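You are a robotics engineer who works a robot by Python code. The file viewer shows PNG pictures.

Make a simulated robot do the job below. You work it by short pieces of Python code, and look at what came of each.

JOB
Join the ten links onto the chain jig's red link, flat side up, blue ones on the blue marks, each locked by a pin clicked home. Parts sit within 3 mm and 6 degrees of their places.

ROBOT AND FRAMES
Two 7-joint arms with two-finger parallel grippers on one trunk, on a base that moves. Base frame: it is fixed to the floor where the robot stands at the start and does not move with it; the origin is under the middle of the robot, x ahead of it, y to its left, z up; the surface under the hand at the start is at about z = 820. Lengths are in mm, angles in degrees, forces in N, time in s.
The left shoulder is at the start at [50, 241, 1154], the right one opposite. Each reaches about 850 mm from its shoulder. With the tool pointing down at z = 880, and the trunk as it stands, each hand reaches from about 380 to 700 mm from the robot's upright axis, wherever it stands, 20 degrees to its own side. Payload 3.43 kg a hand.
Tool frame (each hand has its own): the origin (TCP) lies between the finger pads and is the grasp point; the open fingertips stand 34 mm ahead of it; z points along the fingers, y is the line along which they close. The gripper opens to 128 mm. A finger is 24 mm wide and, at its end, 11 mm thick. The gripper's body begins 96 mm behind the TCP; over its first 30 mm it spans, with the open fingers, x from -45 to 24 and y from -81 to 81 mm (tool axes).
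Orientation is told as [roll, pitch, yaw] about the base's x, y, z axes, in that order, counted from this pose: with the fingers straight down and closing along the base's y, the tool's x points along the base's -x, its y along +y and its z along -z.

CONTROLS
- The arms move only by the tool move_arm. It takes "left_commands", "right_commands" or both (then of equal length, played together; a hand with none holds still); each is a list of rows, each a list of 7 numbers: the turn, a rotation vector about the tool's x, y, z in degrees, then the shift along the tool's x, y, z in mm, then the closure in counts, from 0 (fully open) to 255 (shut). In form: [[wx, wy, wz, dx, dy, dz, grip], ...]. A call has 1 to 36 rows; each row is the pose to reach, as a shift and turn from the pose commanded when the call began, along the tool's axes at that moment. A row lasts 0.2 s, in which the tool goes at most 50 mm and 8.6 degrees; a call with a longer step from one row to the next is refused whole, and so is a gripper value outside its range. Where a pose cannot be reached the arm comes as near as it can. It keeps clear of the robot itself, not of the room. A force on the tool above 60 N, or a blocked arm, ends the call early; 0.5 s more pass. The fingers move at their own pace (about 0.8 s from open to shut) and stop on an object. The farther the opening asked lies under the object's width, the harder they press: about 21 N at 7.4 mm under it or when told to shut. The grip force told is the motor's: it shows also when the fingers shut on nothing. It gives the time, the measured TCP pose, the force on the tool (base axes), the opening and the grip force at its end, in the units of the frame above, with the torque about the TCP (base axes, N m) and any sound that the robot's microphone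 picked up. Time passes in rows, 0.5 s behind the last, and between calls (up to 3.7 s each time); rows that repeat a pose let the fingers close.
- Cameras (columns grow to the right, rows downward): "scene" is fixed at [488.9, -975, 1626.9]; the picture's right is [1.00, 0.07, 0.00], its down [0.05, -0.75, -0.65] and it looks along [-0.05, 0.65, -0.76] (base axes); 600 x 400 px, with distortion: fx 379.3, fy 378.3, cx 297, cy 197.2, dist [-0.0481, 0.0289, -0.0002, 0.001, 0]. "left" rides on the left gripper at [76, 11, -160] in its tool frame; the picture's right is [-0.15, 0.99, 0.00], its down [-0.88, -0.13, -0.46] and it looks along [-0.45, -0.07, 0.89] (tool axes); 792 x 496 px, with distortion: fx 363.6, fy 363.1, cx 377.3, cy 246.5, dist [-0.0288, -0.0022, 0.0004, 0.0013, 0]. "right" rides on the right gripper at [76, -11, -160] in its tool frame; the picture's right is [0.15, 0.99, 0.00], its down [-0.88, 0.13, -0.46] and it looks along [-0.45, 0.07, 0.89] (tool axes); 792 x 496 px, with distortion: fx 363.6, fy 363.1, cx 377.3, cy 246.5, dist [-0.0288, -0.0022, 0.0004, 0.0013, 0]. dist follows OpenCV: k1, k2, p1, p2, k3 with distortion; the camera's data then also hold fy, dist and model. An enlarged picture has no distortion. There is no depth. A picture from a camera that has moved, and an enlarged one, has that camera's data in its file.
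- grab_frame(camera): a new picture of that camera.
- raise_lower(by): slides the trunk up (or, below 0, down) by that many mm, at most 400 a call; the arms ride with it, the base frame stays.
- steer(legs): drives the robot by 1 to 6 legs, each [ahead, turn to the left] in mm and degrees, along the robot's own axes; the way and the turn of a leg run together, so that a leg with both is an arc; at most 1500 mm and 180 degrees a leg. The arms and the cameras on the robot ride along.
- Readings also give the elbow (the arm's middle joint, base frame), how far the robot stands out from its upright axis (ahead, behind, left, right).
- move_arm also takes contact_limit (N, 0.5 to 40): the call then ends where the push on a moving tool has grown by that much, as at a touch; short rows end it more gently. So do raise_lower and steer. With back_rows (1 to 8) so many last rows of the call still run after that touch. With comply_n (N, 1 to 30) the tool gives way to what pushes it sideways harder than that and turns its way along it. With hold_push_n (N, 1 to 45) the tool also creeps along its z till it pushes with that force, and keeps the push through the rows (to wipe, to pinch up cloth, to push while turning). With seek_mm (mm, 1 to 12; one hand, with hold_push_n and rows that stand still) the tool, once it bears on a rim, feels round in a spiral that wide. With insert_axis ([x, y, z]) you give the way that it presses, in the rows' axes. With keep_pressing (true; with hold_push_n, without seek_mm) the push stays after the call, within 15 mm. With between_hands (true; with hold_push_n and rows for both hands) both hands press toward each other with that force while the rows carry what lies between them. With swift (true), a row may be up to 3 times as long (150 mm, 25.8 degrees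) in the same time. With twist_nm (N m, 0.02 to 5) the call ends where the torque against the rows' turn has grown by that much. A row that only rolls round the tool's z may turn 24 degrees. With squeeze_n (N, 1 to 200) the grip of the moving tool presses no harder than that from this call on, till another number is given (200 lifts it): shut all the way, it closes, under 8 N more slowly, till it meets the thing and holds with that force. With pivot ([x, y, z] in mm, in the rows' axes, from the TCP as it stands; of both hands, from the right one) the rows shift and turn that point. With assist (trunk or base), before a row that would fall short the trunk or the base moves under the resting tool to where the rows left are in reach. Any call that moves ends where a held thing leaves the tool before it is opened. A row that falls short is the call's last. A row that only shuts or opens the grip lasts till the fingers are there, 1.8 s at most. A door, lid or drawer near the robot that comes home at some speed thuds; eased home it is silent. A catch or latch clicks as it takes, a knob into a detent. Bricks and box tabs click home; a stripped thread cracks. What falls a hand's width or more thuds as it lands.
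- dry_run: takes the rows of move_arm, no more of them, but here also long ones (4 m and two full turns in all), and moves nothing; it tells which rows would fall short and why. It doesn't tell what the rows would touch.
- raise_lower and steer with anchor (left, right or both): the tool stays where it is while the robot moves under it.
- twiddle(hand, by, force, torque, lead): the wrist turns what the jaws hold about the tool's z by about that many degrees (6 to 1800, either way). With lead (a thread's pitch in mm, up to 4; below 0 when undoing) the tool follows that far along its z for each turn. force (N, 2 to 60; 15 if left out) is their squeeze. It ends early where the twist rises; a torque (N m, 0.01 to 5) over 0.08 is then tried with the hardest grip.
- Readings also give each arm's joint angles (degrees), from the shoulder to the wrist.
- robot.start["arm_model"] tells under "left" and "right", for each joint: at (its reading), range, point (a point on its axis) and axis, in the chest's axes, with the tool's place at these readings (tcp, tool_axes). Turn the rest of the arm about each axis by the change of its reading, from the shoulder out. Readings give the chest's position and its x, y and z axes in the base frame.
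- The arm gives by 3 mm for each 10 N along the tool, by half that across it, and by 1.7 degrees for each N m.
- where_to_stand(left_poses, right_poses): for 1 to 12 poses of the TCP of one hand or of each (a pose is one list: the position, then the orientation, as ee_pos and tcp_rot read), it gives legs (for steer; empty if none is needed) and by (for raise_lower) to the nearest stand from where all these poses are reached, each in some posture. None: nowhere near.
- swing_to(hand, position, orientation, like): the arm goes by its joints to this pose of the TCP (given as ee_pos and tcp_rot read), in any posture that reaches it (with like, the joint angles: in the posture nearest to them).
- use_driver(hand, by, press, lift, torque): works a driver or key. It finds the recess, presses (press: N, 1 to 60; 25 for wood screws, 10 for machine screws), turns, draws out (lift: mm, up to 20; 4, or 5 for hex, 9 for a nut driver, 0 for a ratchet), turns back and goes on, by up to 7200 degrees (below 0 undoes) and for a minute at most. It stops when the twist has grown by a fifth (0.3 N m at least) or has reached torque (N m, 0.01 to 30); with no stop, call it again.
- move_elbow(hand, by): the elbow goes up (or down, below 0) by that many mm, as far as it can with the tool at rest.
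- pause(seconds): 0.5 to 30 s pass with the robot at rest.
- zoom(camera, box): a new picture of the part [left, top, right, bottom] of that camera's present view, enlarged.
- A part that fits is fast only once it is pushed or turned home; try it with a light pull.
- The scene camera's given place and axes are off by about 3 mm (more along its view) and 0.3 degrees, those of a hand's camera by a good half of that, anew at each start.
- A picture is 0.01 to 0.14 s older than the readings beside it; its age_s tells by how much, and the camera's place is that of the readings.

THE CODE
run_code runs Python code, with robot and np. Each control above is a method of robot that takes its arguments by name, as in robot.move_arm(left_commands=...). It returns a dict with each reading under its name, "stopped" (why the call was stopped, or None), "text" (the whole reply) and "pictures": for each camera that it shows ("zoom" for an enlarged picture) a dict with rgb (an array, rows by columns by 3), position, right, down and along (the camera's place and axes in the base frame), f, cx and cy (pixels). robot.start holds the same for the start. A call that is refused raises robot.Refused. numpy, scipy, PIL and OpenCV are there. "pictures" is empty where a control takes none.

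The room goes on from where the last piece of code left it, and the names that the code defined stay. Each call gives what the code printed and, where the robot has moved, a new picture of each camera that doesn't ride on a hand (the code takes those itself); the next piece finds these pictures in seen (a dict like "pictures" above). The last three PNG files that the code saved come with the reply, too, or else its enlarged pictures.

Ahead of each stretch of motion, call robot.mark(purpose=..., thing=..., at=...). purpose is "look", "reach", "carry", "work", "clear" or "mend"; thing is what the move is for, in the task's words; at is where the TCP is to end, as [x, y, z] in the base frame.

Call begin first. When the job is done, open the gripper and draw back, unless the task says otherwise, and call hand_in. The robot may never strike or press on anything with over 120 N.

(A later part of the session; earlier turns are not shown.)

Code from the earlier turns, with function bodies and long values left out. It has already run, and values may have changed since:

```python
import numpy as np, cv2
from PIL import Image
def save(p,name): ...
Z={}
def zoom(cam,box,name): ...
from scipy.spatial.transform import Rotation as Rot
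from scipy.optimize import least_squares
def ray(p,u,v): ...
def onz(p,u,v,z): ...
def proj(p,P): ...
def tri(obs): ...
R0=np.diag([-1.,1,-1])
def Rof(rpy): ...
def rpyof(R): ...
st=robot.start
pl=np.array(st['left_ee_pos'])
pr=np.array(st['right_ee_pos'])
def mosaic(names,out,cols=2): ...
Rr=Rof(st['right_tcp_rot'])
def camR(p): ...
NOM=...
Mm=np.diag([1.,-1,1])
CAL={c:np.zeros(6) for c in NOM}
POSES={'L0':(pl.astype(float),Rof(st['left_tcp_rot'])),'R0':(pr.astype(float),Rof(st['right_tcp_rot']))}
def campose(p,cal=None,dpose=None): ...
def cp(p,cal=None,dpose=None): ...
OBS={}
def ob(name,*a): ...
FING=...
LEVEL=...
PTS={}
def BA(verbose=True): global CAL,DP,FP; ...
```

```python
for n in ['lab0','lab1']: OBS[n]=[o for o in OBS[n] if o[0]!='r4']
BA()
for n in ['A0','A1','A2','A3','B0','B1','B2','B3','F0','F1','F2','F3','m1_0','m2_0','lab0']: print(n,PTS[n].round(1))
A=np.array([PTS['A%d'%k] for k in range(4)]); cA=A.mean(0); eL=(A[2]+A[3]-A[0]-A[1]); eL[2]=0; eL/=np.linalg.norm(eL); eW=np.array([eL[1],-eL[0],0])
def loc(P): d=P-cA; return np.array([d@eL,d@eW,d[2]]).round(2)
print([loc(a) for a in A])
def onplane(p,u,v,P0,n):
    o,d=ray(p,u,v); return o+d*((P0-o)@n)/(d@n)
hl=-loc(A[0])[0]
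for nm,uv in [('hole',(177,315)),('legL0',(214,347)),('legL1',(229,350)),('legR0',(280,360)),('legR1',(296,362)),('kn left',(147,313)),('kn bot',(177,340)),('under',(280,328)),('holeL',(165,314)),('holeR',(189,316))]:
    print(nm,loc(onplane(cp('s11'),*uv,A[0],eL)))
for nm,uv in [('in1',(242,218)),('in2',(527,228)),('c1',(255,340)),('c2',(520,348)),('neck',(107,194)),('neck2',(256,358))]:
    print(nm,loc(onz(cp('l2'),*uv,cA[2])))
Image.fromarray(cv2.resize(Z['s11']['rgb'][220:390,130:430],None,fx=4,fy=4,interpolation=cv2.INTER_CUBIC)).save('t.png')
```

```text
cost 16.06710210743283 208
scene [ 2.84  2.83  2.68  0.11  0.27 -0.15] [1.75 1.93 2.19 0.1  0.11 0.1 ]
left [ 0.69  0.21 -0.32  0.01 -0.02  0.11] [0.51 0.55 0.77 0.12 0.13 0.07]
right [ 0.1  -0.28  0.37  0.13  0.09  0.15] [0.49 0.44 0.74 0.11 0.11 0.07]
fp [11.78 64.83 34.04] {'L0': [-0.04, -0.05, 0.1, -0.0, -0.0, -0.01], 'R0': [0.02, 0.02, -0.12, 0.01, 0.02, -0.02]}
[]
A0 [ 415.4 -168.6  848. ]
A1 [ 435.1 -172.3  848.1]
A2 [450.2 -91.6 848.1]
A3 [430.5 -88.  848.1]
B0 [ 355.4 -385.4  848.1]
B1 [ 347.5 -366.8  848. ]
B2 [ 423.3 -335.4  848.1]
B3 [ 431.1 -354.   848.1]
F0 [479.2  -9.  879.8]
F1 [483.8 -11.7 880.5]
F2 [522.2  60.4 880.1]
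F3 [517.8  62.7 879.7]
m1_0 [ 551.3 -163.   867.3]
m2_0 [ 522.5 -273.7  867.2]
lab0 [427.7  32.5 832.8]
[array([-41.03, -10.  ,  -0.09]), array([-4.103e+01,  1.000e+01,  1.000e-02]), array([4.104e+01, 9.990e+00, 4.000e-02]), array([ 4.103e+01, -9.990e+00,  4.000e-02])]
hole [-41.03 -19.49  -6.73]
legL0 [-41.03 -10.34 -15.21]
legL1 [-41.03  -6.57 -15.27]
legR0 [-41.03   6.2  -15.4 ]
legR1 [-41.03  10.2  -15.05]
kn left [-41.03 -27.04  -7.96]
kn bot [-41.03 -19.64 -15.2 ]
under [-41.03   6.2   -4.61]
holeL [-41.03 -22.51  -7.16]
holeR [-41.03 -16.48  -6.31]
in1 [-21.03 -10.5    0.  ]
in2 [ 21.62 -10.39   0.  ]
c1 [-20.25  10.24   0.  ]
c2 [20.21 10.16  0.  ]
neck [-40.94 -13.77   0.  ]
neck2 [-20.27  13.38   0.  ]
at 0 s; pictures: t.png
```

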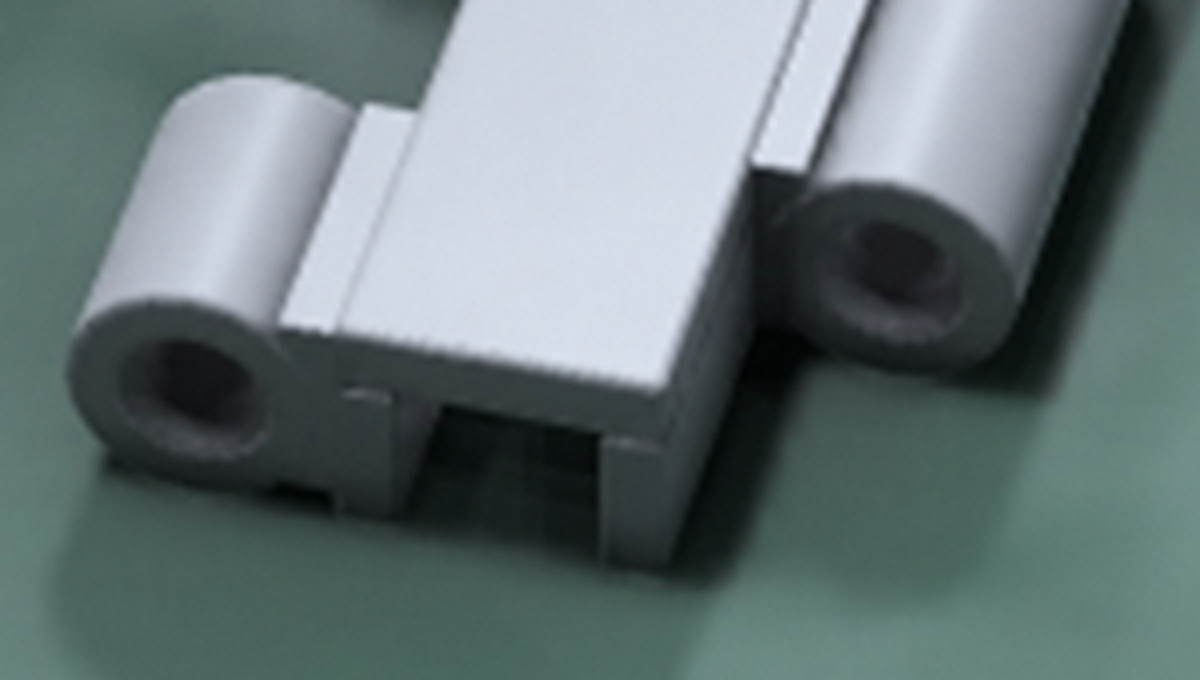

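```python
def zoom(cam,box,name,sv=True):
    z=robot.zoom(camera=cam,box=[float(b) for b in box]); p=z['pictures']['zoom']; p['cam']=cam; p['pose']=None if cam=='scene' else CUR[cam]; Z[name]=p
    if sv: save(p,name+'.png')
    return p
CUR={'left':'L0','right':'R0'}
zoom('scene',[334,119,378,148],'s14')
zoom('right',[112,108,200,185],'r7')
zoom('scene',[292,222,362,262],'s15')
```

```text
at 0 s; pictures: s14.png, r7.png, s15.png
```

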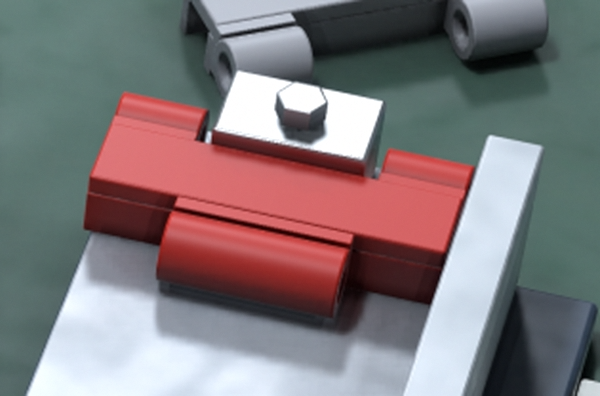

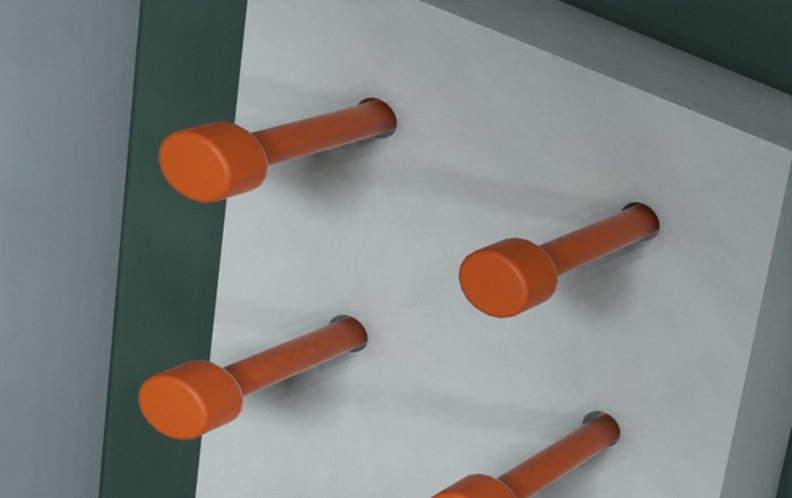

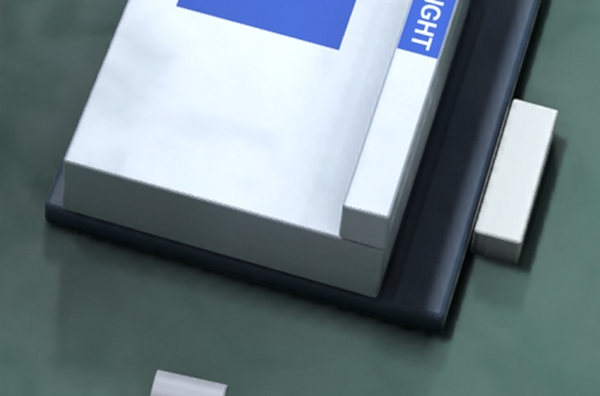

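```python
zb=867.2
c14=cp('s14');c15=cp('s15')
red=[onz(c14,*uv,zb+15.6) for uv in [(89,177),(446,254),(465,196),(111,125)]]
print(np.round(red,1),np.linalg.norm(red[1]-red[0]),np.linalg.norm(red[2]-red[1]))
print('red bottom',onz(c14,84,230,zb),onz(c14,431,303,zb))
print('bed corner',onz(c15,64,159,zb),onz(c15,341,239,zb),onz(c15,385,248,zb),'bed near red',onz(c14,93,233,zb),onz(c14,27,395,zb))
P=onz(c15,341,239,zb)
for h in [14,15,16,18]: print(h,proj(c15,P+[0,0,h]))
print('mark3',[onz(cp('s2'),*uv,zb).round(1) for uv in [(144,206),(153,183),(231,203),(223,227)]])
print('fence far',onz(c14,488,135,zb+15),onz(c14,543,147,zb+15))
print('base',onz(c15,45,206,838),onz(c15,445,318,838))
c7=cp('r7'); c5=cp('s5')
for a,b in [((195,166),(121,134)),((173,403),(203,160)),((494,282),(162,55))]: print(tri([(c7,*a),(c5,*b)]))
print('holes',[onz(c7,*uv,zb).round(1) for uv in [(376,117),(347,333),(640,220)]])
print('head dia',np.linalg.norm(onz(c7,468,256,922)-onz(c7,520,309,922)), np.linalg.norm(onz(c7,459,277,922)-onz(c7,529,287,922)))
zoom('scene',[228,250,276,305],'s16');zoom('scene',[268,262,330,322],'s17')
```

```text
[[564.1 -49.1 882.8]
 [643.9 -69.9 882.8]
 [649.3 -49.2 882.8]
 [569.2 -30.  882.8]] 82.50779995789543 21.348471707224046
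red bottom [564.39301926 -48.92801765 867.2       ] [642.87399538 -68.48044969 867.2       ]
bed corner [ 464.12498438 -441.40768947  867.2       ] [ 543.14324797 -462.68967951  867.2       ] [ 555.42151731 -464.76830959  867.2       ] bed near red [566.45421086 -49.83547468 867.2       ] [ 551.51480262 -106.76384333  867.2       ]
14 [[344.78217982 210.80236044]]
15 [[345.0557526  208.76276769]]
16 [[345.32978713 206.71973232]]
18 [[345.87924618 202.62329881]]
mark3 [array([ 493.5, -383.9,  867.2]), array([ 498.3, -365.5,  867.2]), array([ 546.7, -377.6,  867.2]), array([ 542. , -396.3,  867.2])]
fence far [655.81524403 -26.13121358 882.2       ] [668.17826159 -29.51301692 882.2       ]
base [ 458.63498513 -438.11112252  838.        ] [ 574.95893468 -467.78057727  838.        ]
(array([ 330.7, -592.3,  923.2]), [0.36, 0.36])
(array([ 374. , -603.6,  922.7]), [0.61, 0.61])
(array([ 343.5, -544.5,  922.7]), [0.36, 0.36])
holes [array([ 330.6, -592.9,  867.2]), array([ 374.2, -604.5,  867.2]), array([ 343.1, -544.4,  867.2])]
head dia 11.33785827081602 11.900676375661746
at 0 s; pictures: s16.png, s17.png
```

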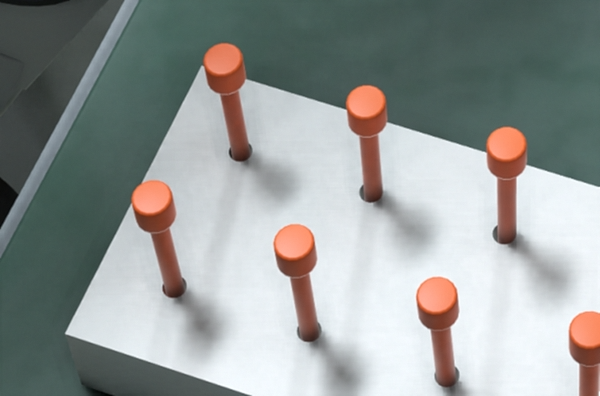

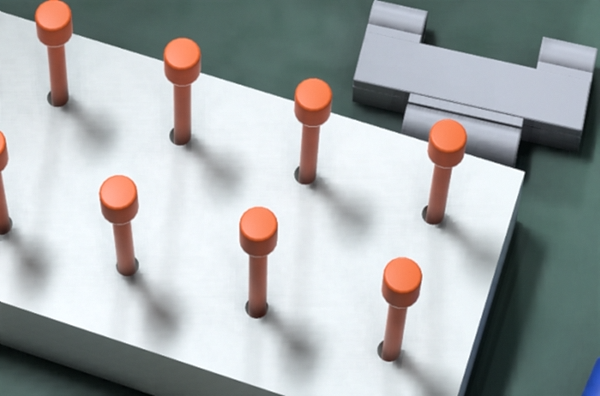

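```python
from scipy.ndimage import map_coordinates, gaussian_filter
DIM=dict(hl=41.0,hw=10.0,ck=20.2,ok=21.3,r=7.75,ax=19.05,zk=-7.75,nk=13.5,H=15.5,ft=2.75,fh=32.0,cr=5.2)
def link_prims(D,blue):
    bx=[((-D['hl'],-D['hw'],-D['H']),(D['hl'],D['hw'],0)),((-D['ck'],0,-D['H']+1.5),(D['ck'],D['nk'],-0.3)),
        ((D['ok'],-D['nk'],-D['H']+1.5),(D['hl'],0,-0.3)),((-D['hl'],-D['nk'],-D['H']+1.5),(-D['ok'],0,-0.3))]
    if blue: bx.append(((-D['hl'],-D['ft'],0),(D['hl'],D['ft'],D['fh'])))
    cy=[(-D['ck'],D['ck'],D['ax'],D['zk'],D['r']),(D['ok'],D['hl'],-D['ax'],D['zk'],D['r']),(-D['hl'],-D['ok'],-D['ax'],D['zk'],D['r'])]
    return bx,cy
def inside(P,bx,cy,m=0.25):
    r=np.zeros(P.shape[:-1],bool)
    for a,b in bx: r|=np.all((P>np.array(a)+m)&(P<np.array(b)-m),-1)
    for x0,x1,y,z,rr in cy: r|=(P[...,0]>x0+m)&(P[...,0]<x1-m)&((P[...,1]-y)**2+(P[...,2]-z)**2<(rr-m)**2)
    return r
def occl(P,o,bx,cy,L=110):
    d=o-P; d/=np.linalg.norm(d,axis=1)[:,None]
    t=np.concatenate([np.arange(0,8,0.4),np.arange(8,L,1.0)])
    return inside(P[:,None]+d[:,None]*t[None,:,None],bx,cy).any(1)
def link_edges(D,blue,o):
    P=[];T=[]
    def seg(a,b,n):
        a=np.array(a,float);b=np.array(b,float); s=(np.arange(n)+.8)/(n+.6)
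        P.append(a+s[:,None]*(b-a)); T.append(np.tile((b-a)/np.linalg.norm(b-a),(n,1)))
    hl,hw,ck,ok,nk=D['hl'],D['hw'],D['ck'],D['ok'],D['nk']
    seg((-ok,-hw,0),(ok,-hw,0),14); seg((ck,hw,0),(hl,hw,0),8); seg((-ck,hw,0),(-hl,hw,0),8)
    for s in (1,-1):
        seg((s*hl,-hw,0),(s*hl,hw,0),12)
        if blue:
            seg((-hl,s*D['ft'],D['fh']),(hl,s*D['ft'],D['fh']),20); seg((s*hl,-D['ft'],D['fh']),(s*hl,D['ft'],D['fh']),3)
            for q in (1,-1): seg((s*hl,q*D['ft'],2),(s*hl,q*D['ft'],D['fh']),8)
    for (x0,x1,y,z,r) in link_prims(D,blue)[1]:
        v=np.array([o[1]-y,o[2]-z]); dd=np.linalg.norm(v); a0=np.arctan2(v[1],v[0]); da=np.arccos(min(1,r/dd))
        for a in (a0+da,a0-da):
            if np.cos(a)*np.sign(y)>-0.35 or np.sin(a)>0.8:
                seg((x0,y+r*np.cos(a),z+r*np.sin(a)),(x1,y+r*np.cos(a),z+r*np.sin(a)),int((x1-x0)/2.5))
        a=np.radians(np.arange(-40,131,12.)); sg=np.sign(y)
        for x in (x0,x1):
            P.append(np.stack([np.full_like(a,x),y+sg*r*np.cos(a),z+r*np.sin(a)],1)); T.append(np.stack([0*a,-sg*np.sin(a),np.cos(a)],1))
    return np.concatenate(P),np.concatenate(T)
def Rz(a): return Rot.from_euler('z',a,degrees=True).as_matrix()
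def linkR(th): return Rz(th-90)   # th: heading of the centre knuckle
def gimg(p,s=1.0):
    k='g%.1f'%s
    if k not in p: p[k]=np.stack([gaussian_filter(np.sqrt(p['rgb'][...,c].astype(float)+4)*16,s) for c in range(3)])
    return p[k]
def search(p,uv,nn,N,thr=2.0):
    g=gimg(p); t=np.arange(-N-1,N+1.01,0.5)
    S=uv[:,None]+nn[:,None]*t[None,:,None]; tt=np.stack([-nn[:,1],nn[:,0]],1)
    V=0
    for w in (-1.5,0,1.5):
        Q=S+w*tt[:,None]
        V=V+np.stack([map_coordinates(g[c],[Q[...,1],Q[...,0]],order=1,mode='nearest') for c in range(3)],-1)/3
    G=np.linalg.norm(V[:,2:]-V[:,:-2],axis=-1); t=t[1:-1]
    pk=np.zeros_like(G,bool); pk[:,1:-1]=(G[:,1:-1]>=G[:,2:])&(G[:,1:-1]>=G[:,:-2])
    W=np.where(pk,np.sqrt(G)*np.exp(-0.5*(t/(0.8*N))**2),0); i=W.argmax(1); ar=np.arange(len(uv)); i=np.clip(i,1,G.shape[1]-2)
    a,b,c=G[ar,i-1],G[ar,i],G[ar,i+1]; den=a-2*b+c; off=np.clip(np.where(np.abs(den)>1e-9,0.5*(a-c)/np.where(den==0,1,den),0),-1,1)*0.5
    h,w=g.shape[1:]; ok=(W.max(1)>0)&(b>thr)&(uv[:,0]>3)&(uv[:,0]<w-4)&(uv[:,1]>3)&(uv[:,1]<h-4)
    return t[i]+off,ok,b
def fit(views,model,x0,sig,steps=(2.0,1.2,0.7,0.5,0.4),draw=None,cams=None):
    # model(x,cam)->(P,T,vis) in base frame
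    x=np.array(x0,float); x0=x.copy(); sig=np.array(sig,float); cs=[cp(v) for v in views] if cams is None else cams
    for mm in steps:
        Ms=[]
        for v,c in zip(views,cs):
            P,T,vis=model(x,c,True); uv=proj(c,P); tv=proj(c,P+0.2*T)-uv; ln=np.linalg.norm(tv,axis=1); tv/=ln[:,None]+1e-12; nn=np.stack([-tv[:,1],tv[:,0]],1)
            sc=c['f']/np.mean((P-c['position'])@c['along'])
            d,ok,st_=search(Z[v],uv,nn,max(2.5,mm*sc)); ok&=vis&(ln>0.2*sc*0.15)
            Ms.append((c,uv+nn*d[:,None],nn,ok,sc,len(P)))
        def res(x):
            r=[]
            for c,q,nn,ok,sc,n in Ms:
                P=model(x,c,False)[0]
                r.append((((proj(c,P)-q)*nn).sum(1)/max(1.0,0.13*sc))[ok])
            return np.concatenate(r+[(x-x0)/sig])
        s=least_squares(res,x,loss='cauchy',f_scale=max(1,mm*2),x_scale=np.minimum(sig,1)); x=s.x
    r=res(x)[:-len(x)]; info=dict(n=len(r),inl=round(float(np.mean(np.abs(r)<1.5)),2),med=round(float(np.median(np.abs(r))),2))
    if draw:
        ims=[]
        for v,(c,q,nn,ok,sc,n) in zip(views,Ms):
            im=Z[v]['rgb'].copy(); P,T,vis=model(x,c,True)
            for u,o_,vi in zip(proj(c,P),ok,vis):
                if vi: cv2.circle(im,(int(u[0]*8),int(u[1]*8)),10,(255,255,0) if o_ else (255,0,255),-1,cv2.LINE_AA,3)
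            ims.append(im)
        info['ims']=ims
    return x,info
def link_model(blue,D=DIM,extra=None):
    cache={}
    def m(x,c,full):
        R=linkR(x[3]); 
        if len(x)>4: R=R@Rot.from_euler('xy',x[4:6],degrees=True).as_matrix()
        o=R.T@(c['position']-x[:3])
        if full:
            P,T=link_edges(D,blue,o); cache[id(c)]=(P,T); vis=~occl(P,o,*link_prims(D,blue))
            if extra: vis&=~extra(P@R.T+x[:3],c)
        else: P,T=cache[id(c)]; vis=None
        return P@R.T+x[:3],T@R.T,vis
    return m
def boxfor(cam,P,half):
    q=dict(RAW[cam]); q['cam']=cam; q['pose']=None if cam=='scene' else CUR[cam]; c=cp(q)
    u,v=proj(c,P)[0]; s=c['f']/((np.array(P)-c['position'])@c['along'])*half
    W,H=(600,400) if cam=='scene' else (792,496); a=W/H
    s=min(s,H/2-1)
    u=np.clip(u,s*a,W-s*a); v=np.clip(v,s,H-s)
    return [u-s*a,v-s,u+s*a,v+s]
RAW={c:robot.grab_frame(camera=c)['pictures'][c] for c in ['scene','left','right']}
RAW['scene']['cam']='scene'; RAW['scene']['pose']=None
cs_=cp(RAW['scene'])
init={'top':(360,118,110),'B2':(401,126,-120),'C':(393,164,110),'D':(397,219,195),'E':(325,272,-100),'F':(372,295,77),'B3':(354,328,160),'A':(295,155,-10.6),'B':(273,214,112),'B1':(319,126,-28)}
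ims=[]
for n,(u,v,th) in init.items():
    P=onz(cs_,u,v,848); zoom('scene',boxfor('scene',P,55),'k'+n,sv=False); ims.append('k'+n)
mosaic(ims[:4],'m1.png');mosaic(ims[4:7],'m2.png')
```

```text
at 0 s; pictures: m1.png, m2.png
```

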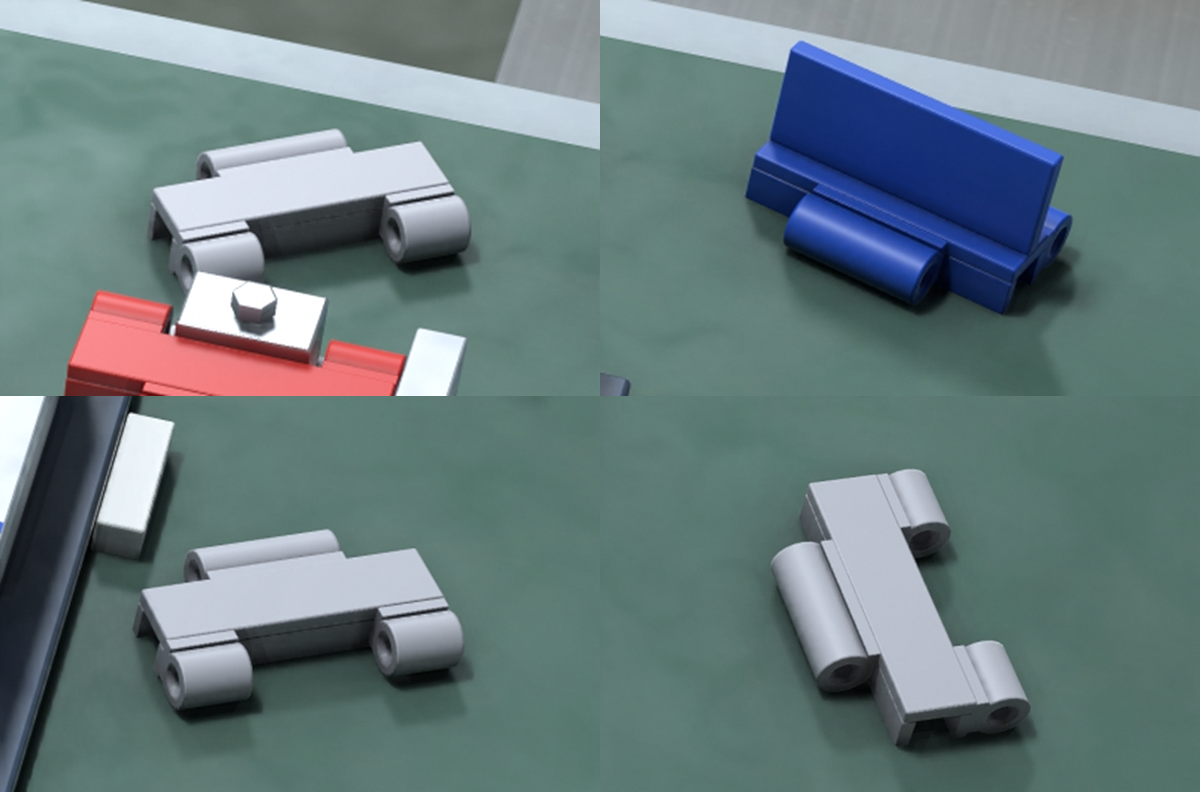

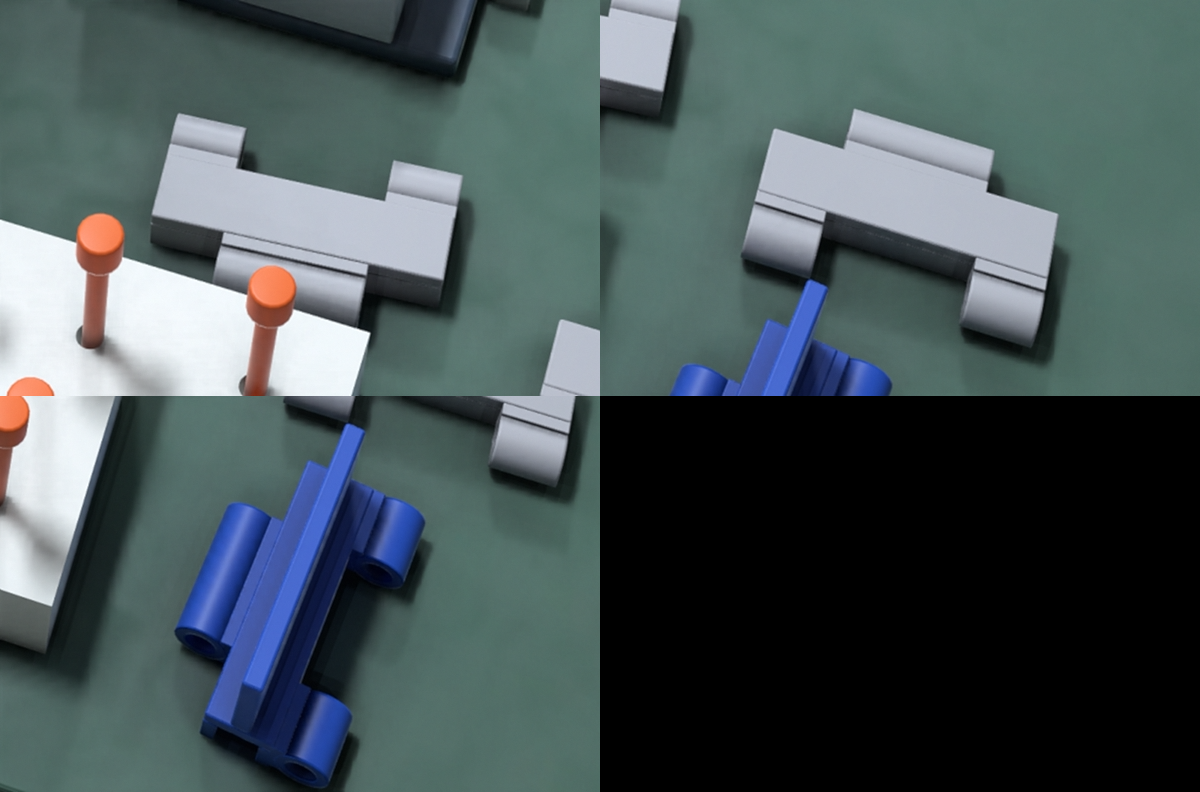

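```python
def from2(view,a,b,z,side):
    # a,b: image points at local (-hl,side) and (+hl,side) on height z
    c=cp(view); A=onz(c,*a,z); B=onz(c,*b,z); e=(B-A)/np.linalg.norm(B-A); n=np.array([-e[1],e[0],0]); C=(A+B)/2-n*side
    return np.array([C[0],C[1],848.1,np.degrees(np.arctan2(n[1],n[0]))])
L0={'top':from2('ktop',(153,188),(421,141),848.1,10),'B2':from2('kB2',(458,163),(191,49),880.1,2.75),
 'C':from2('kC',(141,195),(416,153),848.1,10),'D':from2('kD',(304,317),(208,87),848.1,10),
 'E':from2('kE',(445,279),(152,214),848.1,10),'F':from2('kF',(175,129),(458,214),848.1,10),'B3':from2('kB3',(243,288),(345,28),880.1,2.75)}
def fromc(P,z=848.1):
    P=np.array(P); C=P.mean(0); n=P[1]+P[2]-P[0]-P[3]; return np.array([C[0],C[1],z,np.degrees(np.arctan2(n[1],n[0]))])
L0['A']=fromc([PTS['A%d'%k] for k in range(4)]); L0['B']=fromc([PTS['B%d'%k] for k in range(4)]); L0['B1']=fromc([PTS['F%d'%k] for k in range(4)])
L0['B1'][3]=-29
# refine dimensions
keys=['hl','hw','ck','ok','r','ax','zk']
def dim_model(blue):
    cache={}
    def m(x,c,full):
        D=dict(DIM); D.update(dict(zip(keys,x[4:]))); R=linkR(x[3]); o=R.T@(c['position']-x[:3])
        if full: cache[id(c)]=o
        P,T=link_edges_fixed(D,blue,cache[id(c)])
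        return P@R.T+x[:3],T@R.T,(~occl(P,o,*link_prims(D,blue)) if full else None)
    return m
def link_edges_fixed(D,blue,o): return link_edges(D,blue,o)
for n,vs in [('A',['l2','s11']),('B',['r3','s12'])]:
    try:
        x,info=fit(vs,dim_model(False),list(L0[n])+[DIM[k] for k in keys],[2,2,2,2]+[.5]*7,steps=(1,.6,.4),draw=True); print(n,x.round(2),{k:v for k,v in info.items() if k!='ims'})
        mosaic(info['ims'],'f%s.png'%n)
    except Exception as e: print('err',e)
```

```text
err operands could not be broadcast together with shapes (176,2) (174,2) 
err operands could not be broadcast together with shapes (176,2) (174,2)
at 0 s; pictures: none, as the robot has not moved
```

```python
def link_edges(D,blue,o):
    P=[];T=[]
    def seg(a,b,n):
        a=np.array(a,float);b=np.array(b,float); s=(np.arange(n)+.8)/(n+.6)
        P.append(a+s[:,None]*(b-a)); T.append(np.tile((b-a)/np.linalg.norm(b-a),(n,1)))
    hl,hw,ck,ok,nk=D['hl'],D['hw'],D['ck'],D['ok'],D['nk']
    seg((-ok,-hw,0),(ok,-hw,0),14); seg((ck,hw,0),(hl,hw,0),8); seg((-ck,hw,0),(-hl,hw,0),8)
    for s in (1,-1):
        seg((s*hl,-hw,0),(s*hl,hw,0),12)
        if blue:
            fl=D.get('fl',hl)
            seg((-fl,s*D['ft'],D['fh']),(fl,s*D['ft'],D['fh']),20); seg((s*fl,-D['ft'],D['fh']),(s*fl,D['ft'],D['fh']),3)
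            for q in (1,-1): seg((s*fl,q*D['ft'],2),(s*fl,q*D['ft'],D['fh']),8)
    for k,(x0,x1,y,z,r) in enumerate(link_prims(D,blue)[1]):
        v=np.array([o[1]-y,o[2]-z]); dd=np.linalg.norm(v); a0=np.arctan2(v[1],v[0]); da=np.arccos(min(1,r/dd))
        for a in (a0+da,a0-da):
            b=a0+np.sign(a-a0)*np.pi/2
            if np.cos(np.arctan2(o[2],o[1])+np.sign(a-a0)*np.pi/2)*np.sign(y)>-0.35:
                seg((x0,y+r*np.cos(a),z+r*np.sin(a)),(x1,y+r*np.cos(a),z+r*np.sin(a)),16 if k==0 else 8)
        a=np.radians(np.arange(-40,131,12.)); sg=np.sign(y)
        for x in (x0,x1):
            P.append(np.stack([np.full_like(a,x),y+sg*r*np.cos(a),z+r*np.sin(a)],1)); T.append(np.stack([0*a,-sg*np.sin(a),np.cos(a)],1))
    return np.concatenate(P),np.concatenate(T)
def show(info): return {k:v for k,v in info.items() if k!='ims'}
for n,vs in [('A',['l2','s11']),('B',['r3','s12'])]:
    x,info=fit(vs,dim_model(False),list(L0[n])+[DIM[k] for k in keys],[2,2,2,2]+[.5]*7,steps=(1,.6,.4),draw=True); print(n,x.round(2),show(info))
    mosaic(info['ims'],'f%s.png'%n)
keys=['hl','hw','ck','ok','r','ax','zk','ft','fh']
x,info=fit(['l3','s13'],dim_model(True),list(L0['B1'])+[DIM[k] for k in keys],[2,2,2,2]+[.5]*9,steps=(1.5,1,.6,.4),draw=True); print(x.round(2),show(info)); mosaic(info['ims'],'fB1.png')
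```

```text
A [ 432.65 -130.05  848.01  -10.72   41.26   10.27   20.48   21.21    7.77
   19.21   -7.45] {'n': 328, 'inl': 0.95, 'med': 0.33}
B [ 389.43 -360.73  848.7   112.74   41.15   10.23   20.46   21.21    8.05
   18.94   -7.69] {'n': 329, 'inl': 0.97, 'med': 0.37}
[500.49  25.52 848.42 -27.97  41.09  10.12  20.32  21.26   7.84  19.04
  -7.56   2.42  31.8 ] {'n': 404, 'inl': 0.93, 'med': 0.36}
at 0 s; pictures: fA.png, fB.png, fB1.png
```

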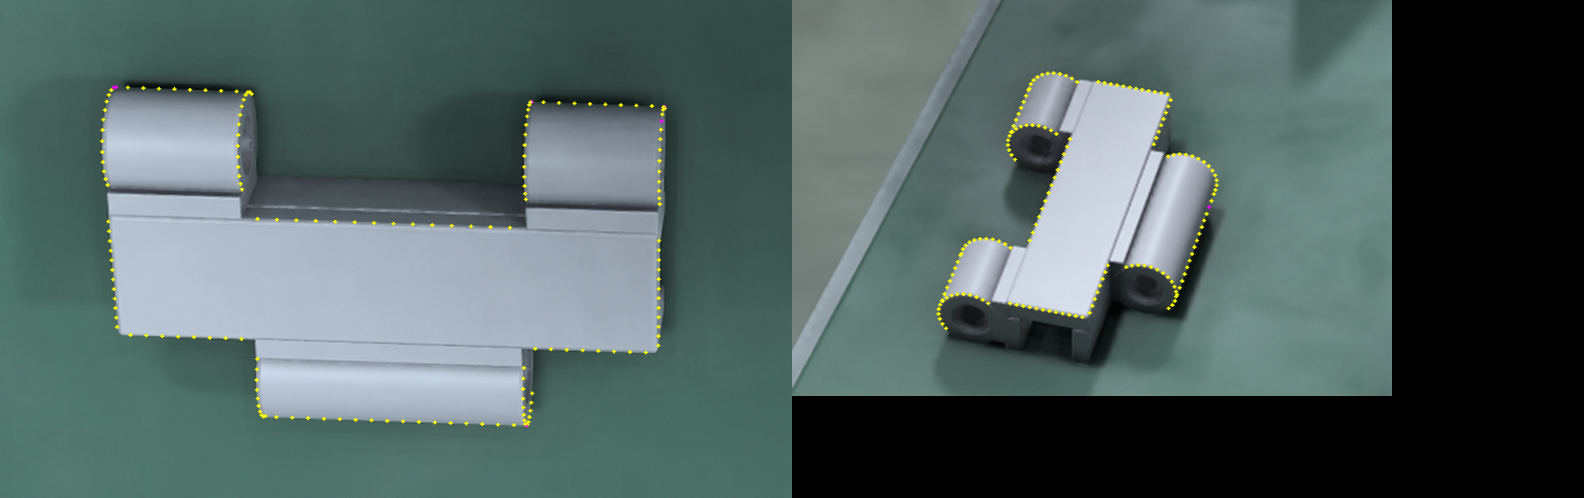

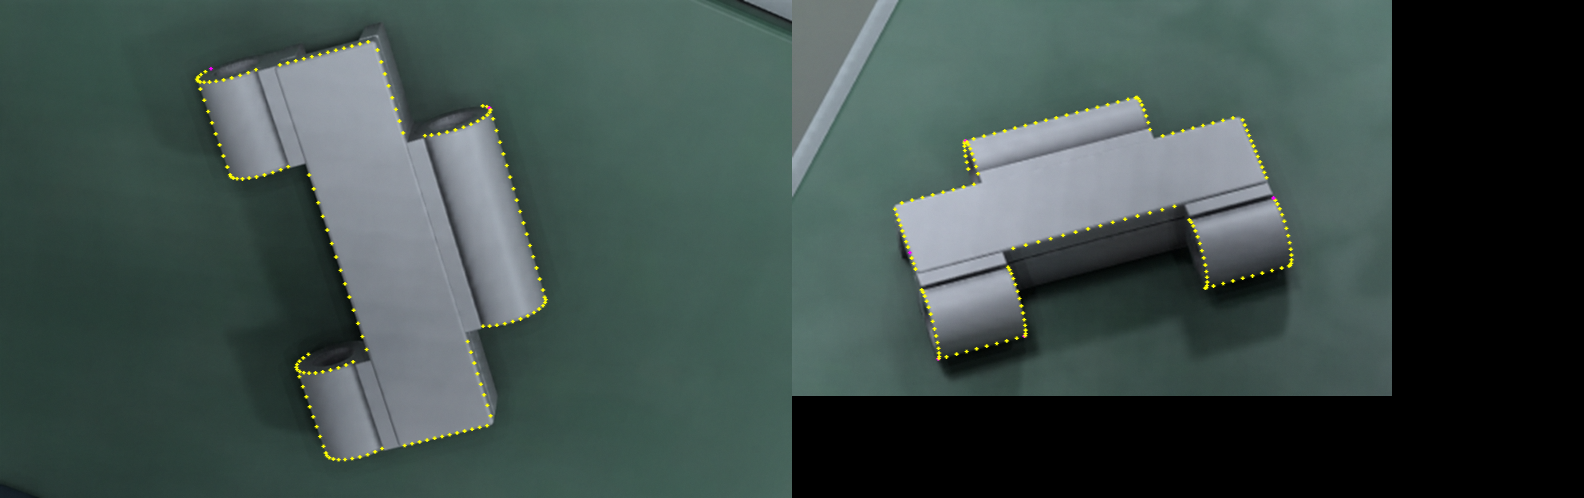

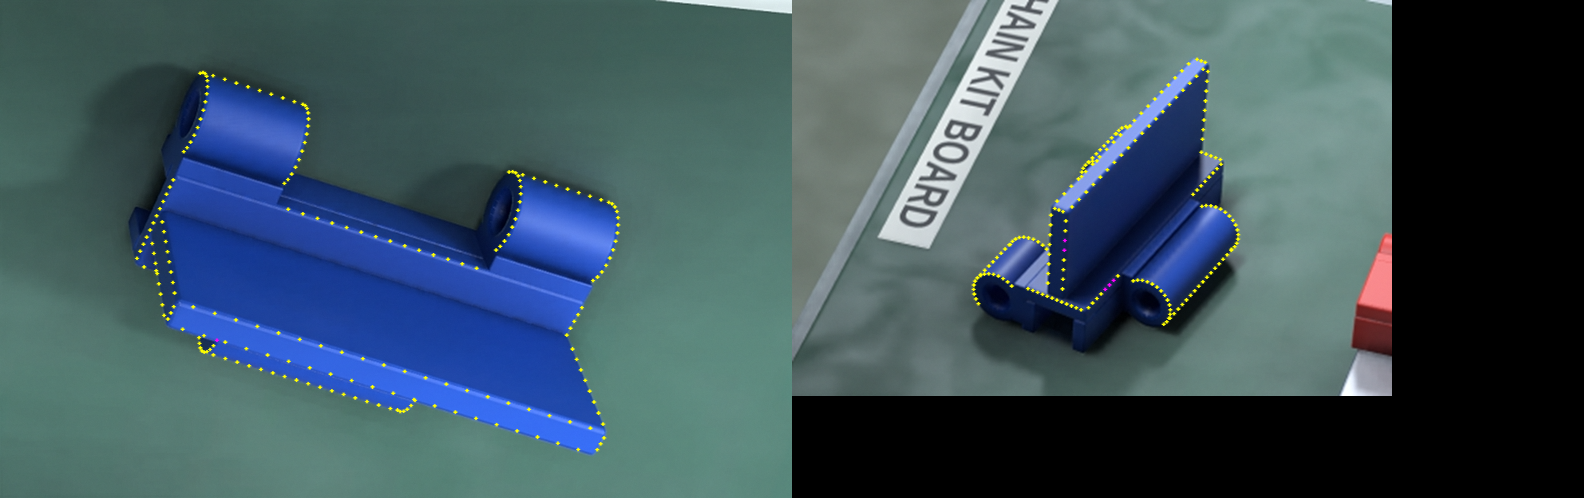

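```python
DIM.update(hl=41.15,hw=10.2,ck=20.45,ok=21.2,r=7.85,ax=19.05,zk=-7.6,ft=2.5,fh=31.9)
BLUE={'B1','B2','B3'}
LK={};ims=[]
for n in L0:
    vs={'A':['l2','s11'],'B':['r3','s12'],'B1':['l3','s13']}.get(n,['k'+n])
    x0=L0[n].copy(); x0[2]=848.3
    x,info=fit(vs,link_model(n in BLUE),x0,[2,2,0.03,3],steps=(1.5,1,.6,.4),draw=True); LK[n]=x; print(n,x.round(2),show(info))
    if len(vs)==1: ims+=info['ims']
x,info=fit(['s14'],link_model(False),[606.6,-49.5,882.7,-104.5],[2,2,0.03,3],steps=(1.5,1,.6,.4),draw=True); RED=x; print('red',x.round(2),show(info)); ims+=info['ims']
mosaic(ims,'m1.png',3)
c16=cp('s16');c17=cp('s17')
heads=[onz(c16,*uv,923.0) for uv in [(224,56),(366,99),(506,141),(152,194),(294,239),(437,292)]]+[onz(c17,*uv,923.0) for uv in [(313,92),(447,133),(258,221),(402,273)]]
holes=[onz(c16,*uv,867.4) for uv in [(239,152),(370,193),(504,235),(174,288),(309,332),(447,377)]]+[onz(c17,*uv,867.4) for uv in [(304,174),(433,215),(256,309),(389,351)]]
for a,b in zip(heads,holes): print(a.round(1),b.round(1))
print('rack',onz(c17,524,172,867.4),onz(c16,201,66,867.4),onz(c16,65,333,867.4),onz(c5,492,352,867.4))
print('mat',[onz(cp(dict(RAW['scene'])),*uv,832).round(0) for uv in [(197,314),(311,99),(446,127),(414,388)]])
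```

```text
top [633.86  78.08 848.3  109.97] {'n': 153, 'inl': 0.94, 'med': 0.31}
B2 [ 766.89   42.25  848.3  -124.85] {'n': 166, 'inl': 0.94, 'med': 0.61}
C [ 720.57 -143.01  848.3   106.29] {'n': 169, 'inl': 0.98, 'med': 0.26}
D [ 710.99 -349.93  848.3  -166.13] {'n': 164, 'inl': 0.98, 'med': 0.23}
E [ 530.31 -527.21  848.3   -99.88] {'n': 141, 'inl': 0.95, 'med': 0.3}
F [ 638.1  -573.94  848.3    75.36] {'n': 164, 'inl': 0.96, 'med': 0.37}
B3 [ 591.32 -653.34  848.3   157.98] {'n': 234, 'inl': 0.94, 'med': 0.45}
A [ 432.62 -130.07  848.12  -10.69] {'n': 329, 'inl': 0.93, 'med': 0.48}
B [ 389.45 -360.72  848.7   112.74] {'n': 331, 'inl': 0.96, 'med': 0.42}
B1 [500.54  25.53 848.36 -27.96] {'n': 402, 'inl': 0.94, 'med': 0.47}
red [ 606.35  -48.97  882.7  -104.42] {'n': 154, 'inl': 0.9, 'med': 0.46}
[ 343.6 -543.1  923. ] [ 342.7 -544.4  867.4]
[ 388.7 -554.9  923. ] [ 386.4 -555.9  867.4]
[ 432.2 -566.1  923. ] [ 430.2 -567.4  867.4]
[ 330.5 -591.3  923. ] [ 330.5 -592.9  867.4]
[ 374.1 -602.7  923. ] [ 374.2 -604.3  867.4]
[ 417.4 -616.2  923. ] [ 417.7 -615.8  867.4]
[ 475.8 -577.9  923. ] [ 473.5 -578.1  867.4]
[ 519.2 -589.3  923. ] [ 517.5 -589.9  867.4]
[ 461.7 -623.8  923. ] [ 461.2 -627.2  867.4]
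[ 506.8 -637.6  923. ] [ 504.9 -638.2  867.4]
rack [ 547.72148718 -571.907553    867.4       ] [ 325.11055633 -513.70659322  867.4       ] [ 300.11383    -610.09118717  867.4       ] [ 524.32508879 -668.40353143  867.4       ]
mat [array([ 251., -639.,  832.]), array([464., 192., 832.]), array([924.,  69., 832.]), array([ 710., -759.,  832.])]
at 0 s; pictures: m1.png
```

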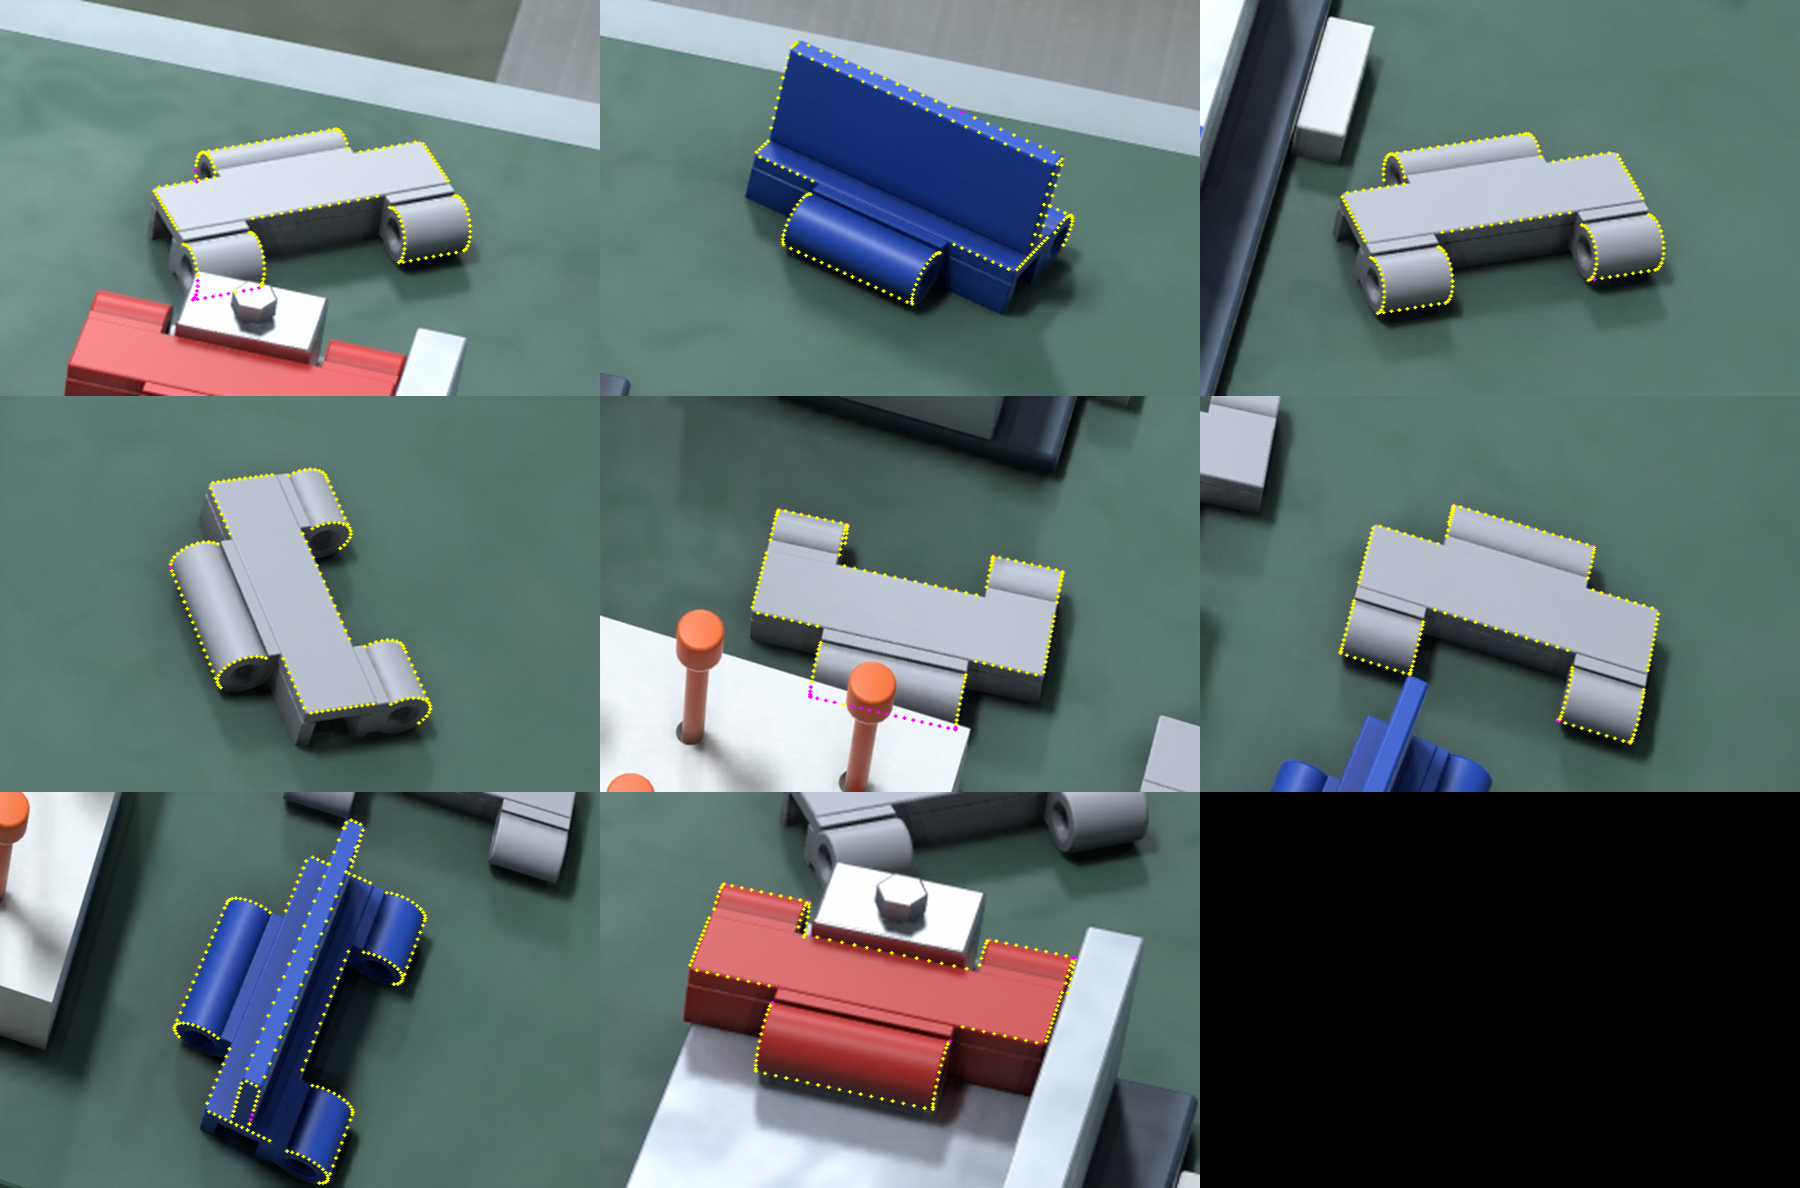

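```python
zoom('scene',[90,140,300,330],'s18')
zoom('right',[380,0,700,200],'r8')
zoom('left',[200,0,560,220],'l8')
def gpose(L,z=869.):
    R=linkR(L[3]); P=L[:3]+R@[0,23,0]; return [P[0],P[1],z,0,0,L[3]]
for n in LK:
    for h in ['left','right']:
        r=robot.where_to_stand(**{h+'_poses':[[float(a) for a in gpose(LK[n])]]})
        print(n,h,r['text'].replace('\n',' | '))
```

```text
top left legs: [[75.0, 0.0], [0.0, -15.0]] | by: 0.0
top right legs: [[0.0, 56.3], [270.4, 0.0], [0.0, -56.3]] | by: 0.0
B2 left legs: [[75.0, 0.0], [0.0, -60.0]] | by: 0.0
B2 right legs: [[0.0, 56.3], [270.4, 0.0], [0.0, -41.3]] | by: 0.0
C left legs: [[75.0, 0.0], [0.0, -60.0]] | by: 0.0
C right legs: [[75.0, 0.0], [0.0, 30.0]] | by: 0.0
D left legs: [[75.0, 0.0], [0.0, -90.0]] | by: 0.0
D right legs: [[75.0, 0.0], [0.0, 30.0]] | by: 0.0
E left legs: [[0.0, -90.0], [300.0, 0.0], [0.0, 30.0]] | by: 0.0
E right legs: [[0.0, -45.0], [106.1, 0.0], [0.0, 45.0]] | by: 0.0
F left legs: [[0.0, -90.0], [375.0, 0.0], [0.0, 30.0]] | by: 0.0
F right legs: [[0.0, -45.0], [106.1, 0.0], [0.0, 75.0]] | by: 0.0
B3 left legs: [[0.0, -90.0], [375.0, 0.0], [0.0, 30.0]] | by: 0.0
B3 right legs: [[0.0, -90.0], [300.0, 0.0], [0.0, 105.0]] | by: 0.0
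A left legs: [[0.0, -45.0], [106.1, 0.0], [0.0, 45.0]] | by: 0.0
A right legs: [] | by: 0.0
B left legs: [[0.0, -90.0], [225.0, 0.0], [0.0, 90.0]] | by: 0.0
B right legs: [] | by: 0.0
B1 left legs: [[75.0, 0.0]] | by: 0.0
B1 right legs: [[75.0, 0.0]] | by: 0.0
at 0 s; pictures: scene, s18.png, r8.png, l8.png
```

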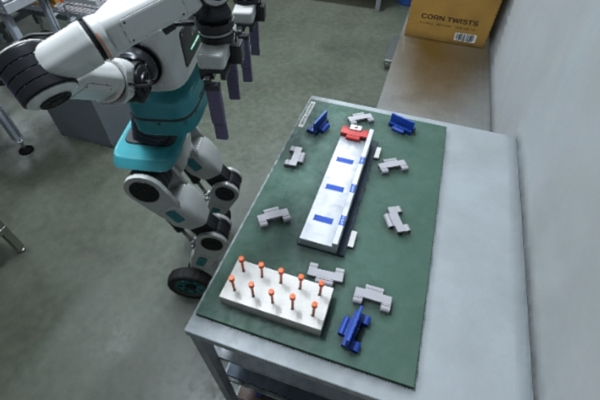

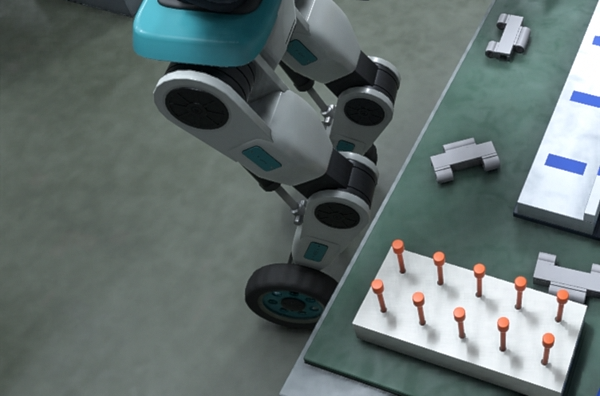

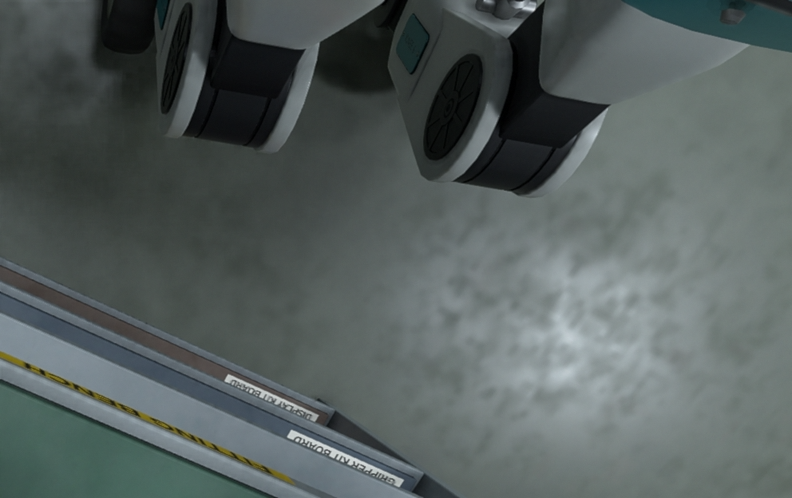

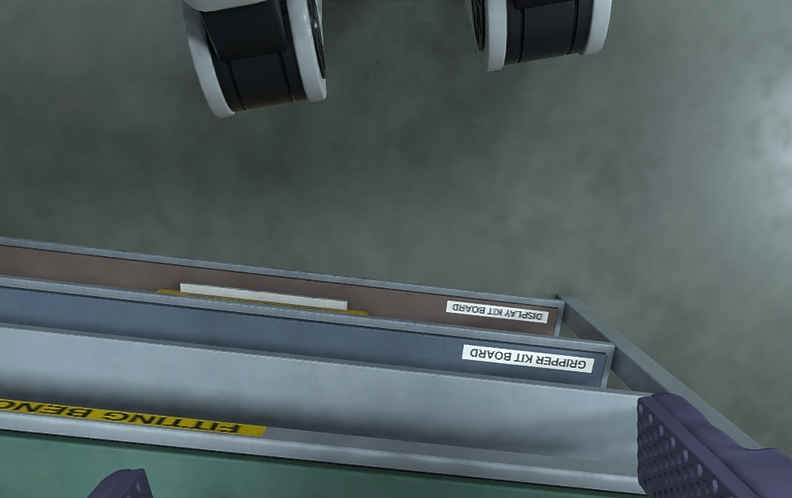

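```python
for a,b in [((222,116),(172,137)),((320,100),(268,153)),((494,70),(428,180)),((592,54),(535,196))]: print('knee',tri([(cp('l8'),*a),(cp('r8'),*b)]))
print('shelf',tri([(cp('l8'),594,359),(cp('r8'),406,471)]),tri([(cp('l8'),548,312),(cp('r8'),319,411)]))
U=np.array([np.cos(np.radians(-14.6)),np.sin(np.radians(-14.6)),0]); V=np.array([-U[1],U[0],0]); EZ=np.array([0,0,1.])
for uv in [(185,329),(311,95)]:
    P=onz(cs_,*uv,820); print('table',P.round(0),(P@U).round(0),(P@V).round(0))
AM=robot.start['arm_model']
def rotm(a,t):
    K=np.array([[0,-a[2],a[1]],[a[2],0,-a[0]],[-a[1],a[0],0]]); return np.eye(3)+np.sin(t)*K+(1-np.cos(t))*K@K
AX={h:np.array(AM[h]['axis'])/np.linalg.norm(AM[h]['axis'],axis=1)[:,None] for h in AM}; PT={h:np.array(AM[h]['point']) for h in AM}
def FK(h,q,base=(0,0,0,1154)):
    m=AM[h]; R=Rz(base[2]); t=np.array([base[0],base[1],base[3]],float); ax=[];pts=[]
    for i in range(7):
        a=AX[h][i];p=PT[h][i]; ax.append(R@a); pts.append(R@p+t)
        Ri=rotm(a,np.radians(q[i]-m['at'][i])); t=t+R@(p-Ri@p); R=R@Ri
    return R@np.array(m['tcp'])+t,R@np.array(m['tool_axes']).T,np.array(ax),np.array(pts)
def IK(h,P,R,q0,base=(0,0,0,1154),it=60,center=0.02):
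    rg=np.array(AM[h]['range']); q=np.array(q0,float); mid=rg.mean(1); hw=(rg[:,1]-rg[:,0])/2
    for k in range(it):
        p,r,ax,pts=FK(h,q,base); e=np.concatenate([(P-p)/300,Rot.from_matrix(R@r.T).as_rotvec()])
        J=np.concatenate([np.cross(ax,p-pts)/300,ax],1).T
        Ji=J.T@np.linalg.inv(J@J.T+1e-4*np.eye(6)); s=(q-mid)/hw
        dq=Ji@e+(np.eye(7)-Ji@J)@(-center*s**5*4)*(k<it-6)
        m=np.abs(dq).max(); dq*=min(1,0.25/(m+1e-9)); q=np.clip(q+np.degrees(dq),rg[:,0],rg[:,1])
    p,r,ax,pts=FK(h,q,base)
    return q,np.linalg.norm(P-p),np.degrees(np.linalg.norm(Rot.from_matrix(R@r.T).as_rotvec())),pts
for h in AM:
    q=np.array(AM[h]['at']); best=0
    for j4 in range(2,60,2):
        q[3]=j4; pts=FK(h,q)[3]; d=np.linalg.norm(pts[5]-pts[1]); 
        if j4%8==2: print(h,j4,round(d),end='; ')
    q[3]=144; pts=FK(h,q)[3]; print(np.linalg.norm(pts[5]-pts[1]))
```

```text
knee (array([ 175.7, -175.5,  427.1]), [0.29, 0.29])
knee (array([175.4, -81.9, 416.4]), [0.16, 0.16])
knee (array([173.7,  87.9, 386. ]), [0.16, 0.16])
knee (array([175.8, 172.4, 430.3]), [1.47, 1.47])
shelf (array([465.6, 175.1, 384. ]), [5.33, 5.33]) (array([468.6, 175.4,  91.5]), [3.21, 3.21])
table [ 229. -670.  820.] 391.0 -591.0
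table [462. 235. 820.] 388.0 344.0
left 2 611; left 10 611; left 18 609; left 26 603; left 34 595; left 42 584; left 50 570; left 58 553; 226.65177878611445
right 2 611; right 10 611; right 18 609; right 26 603; right 34 595; right 42 584; right 50 570; right 58 553; 226.7457478066897
at 0 s; pictures: none, as the robot has not moved
```

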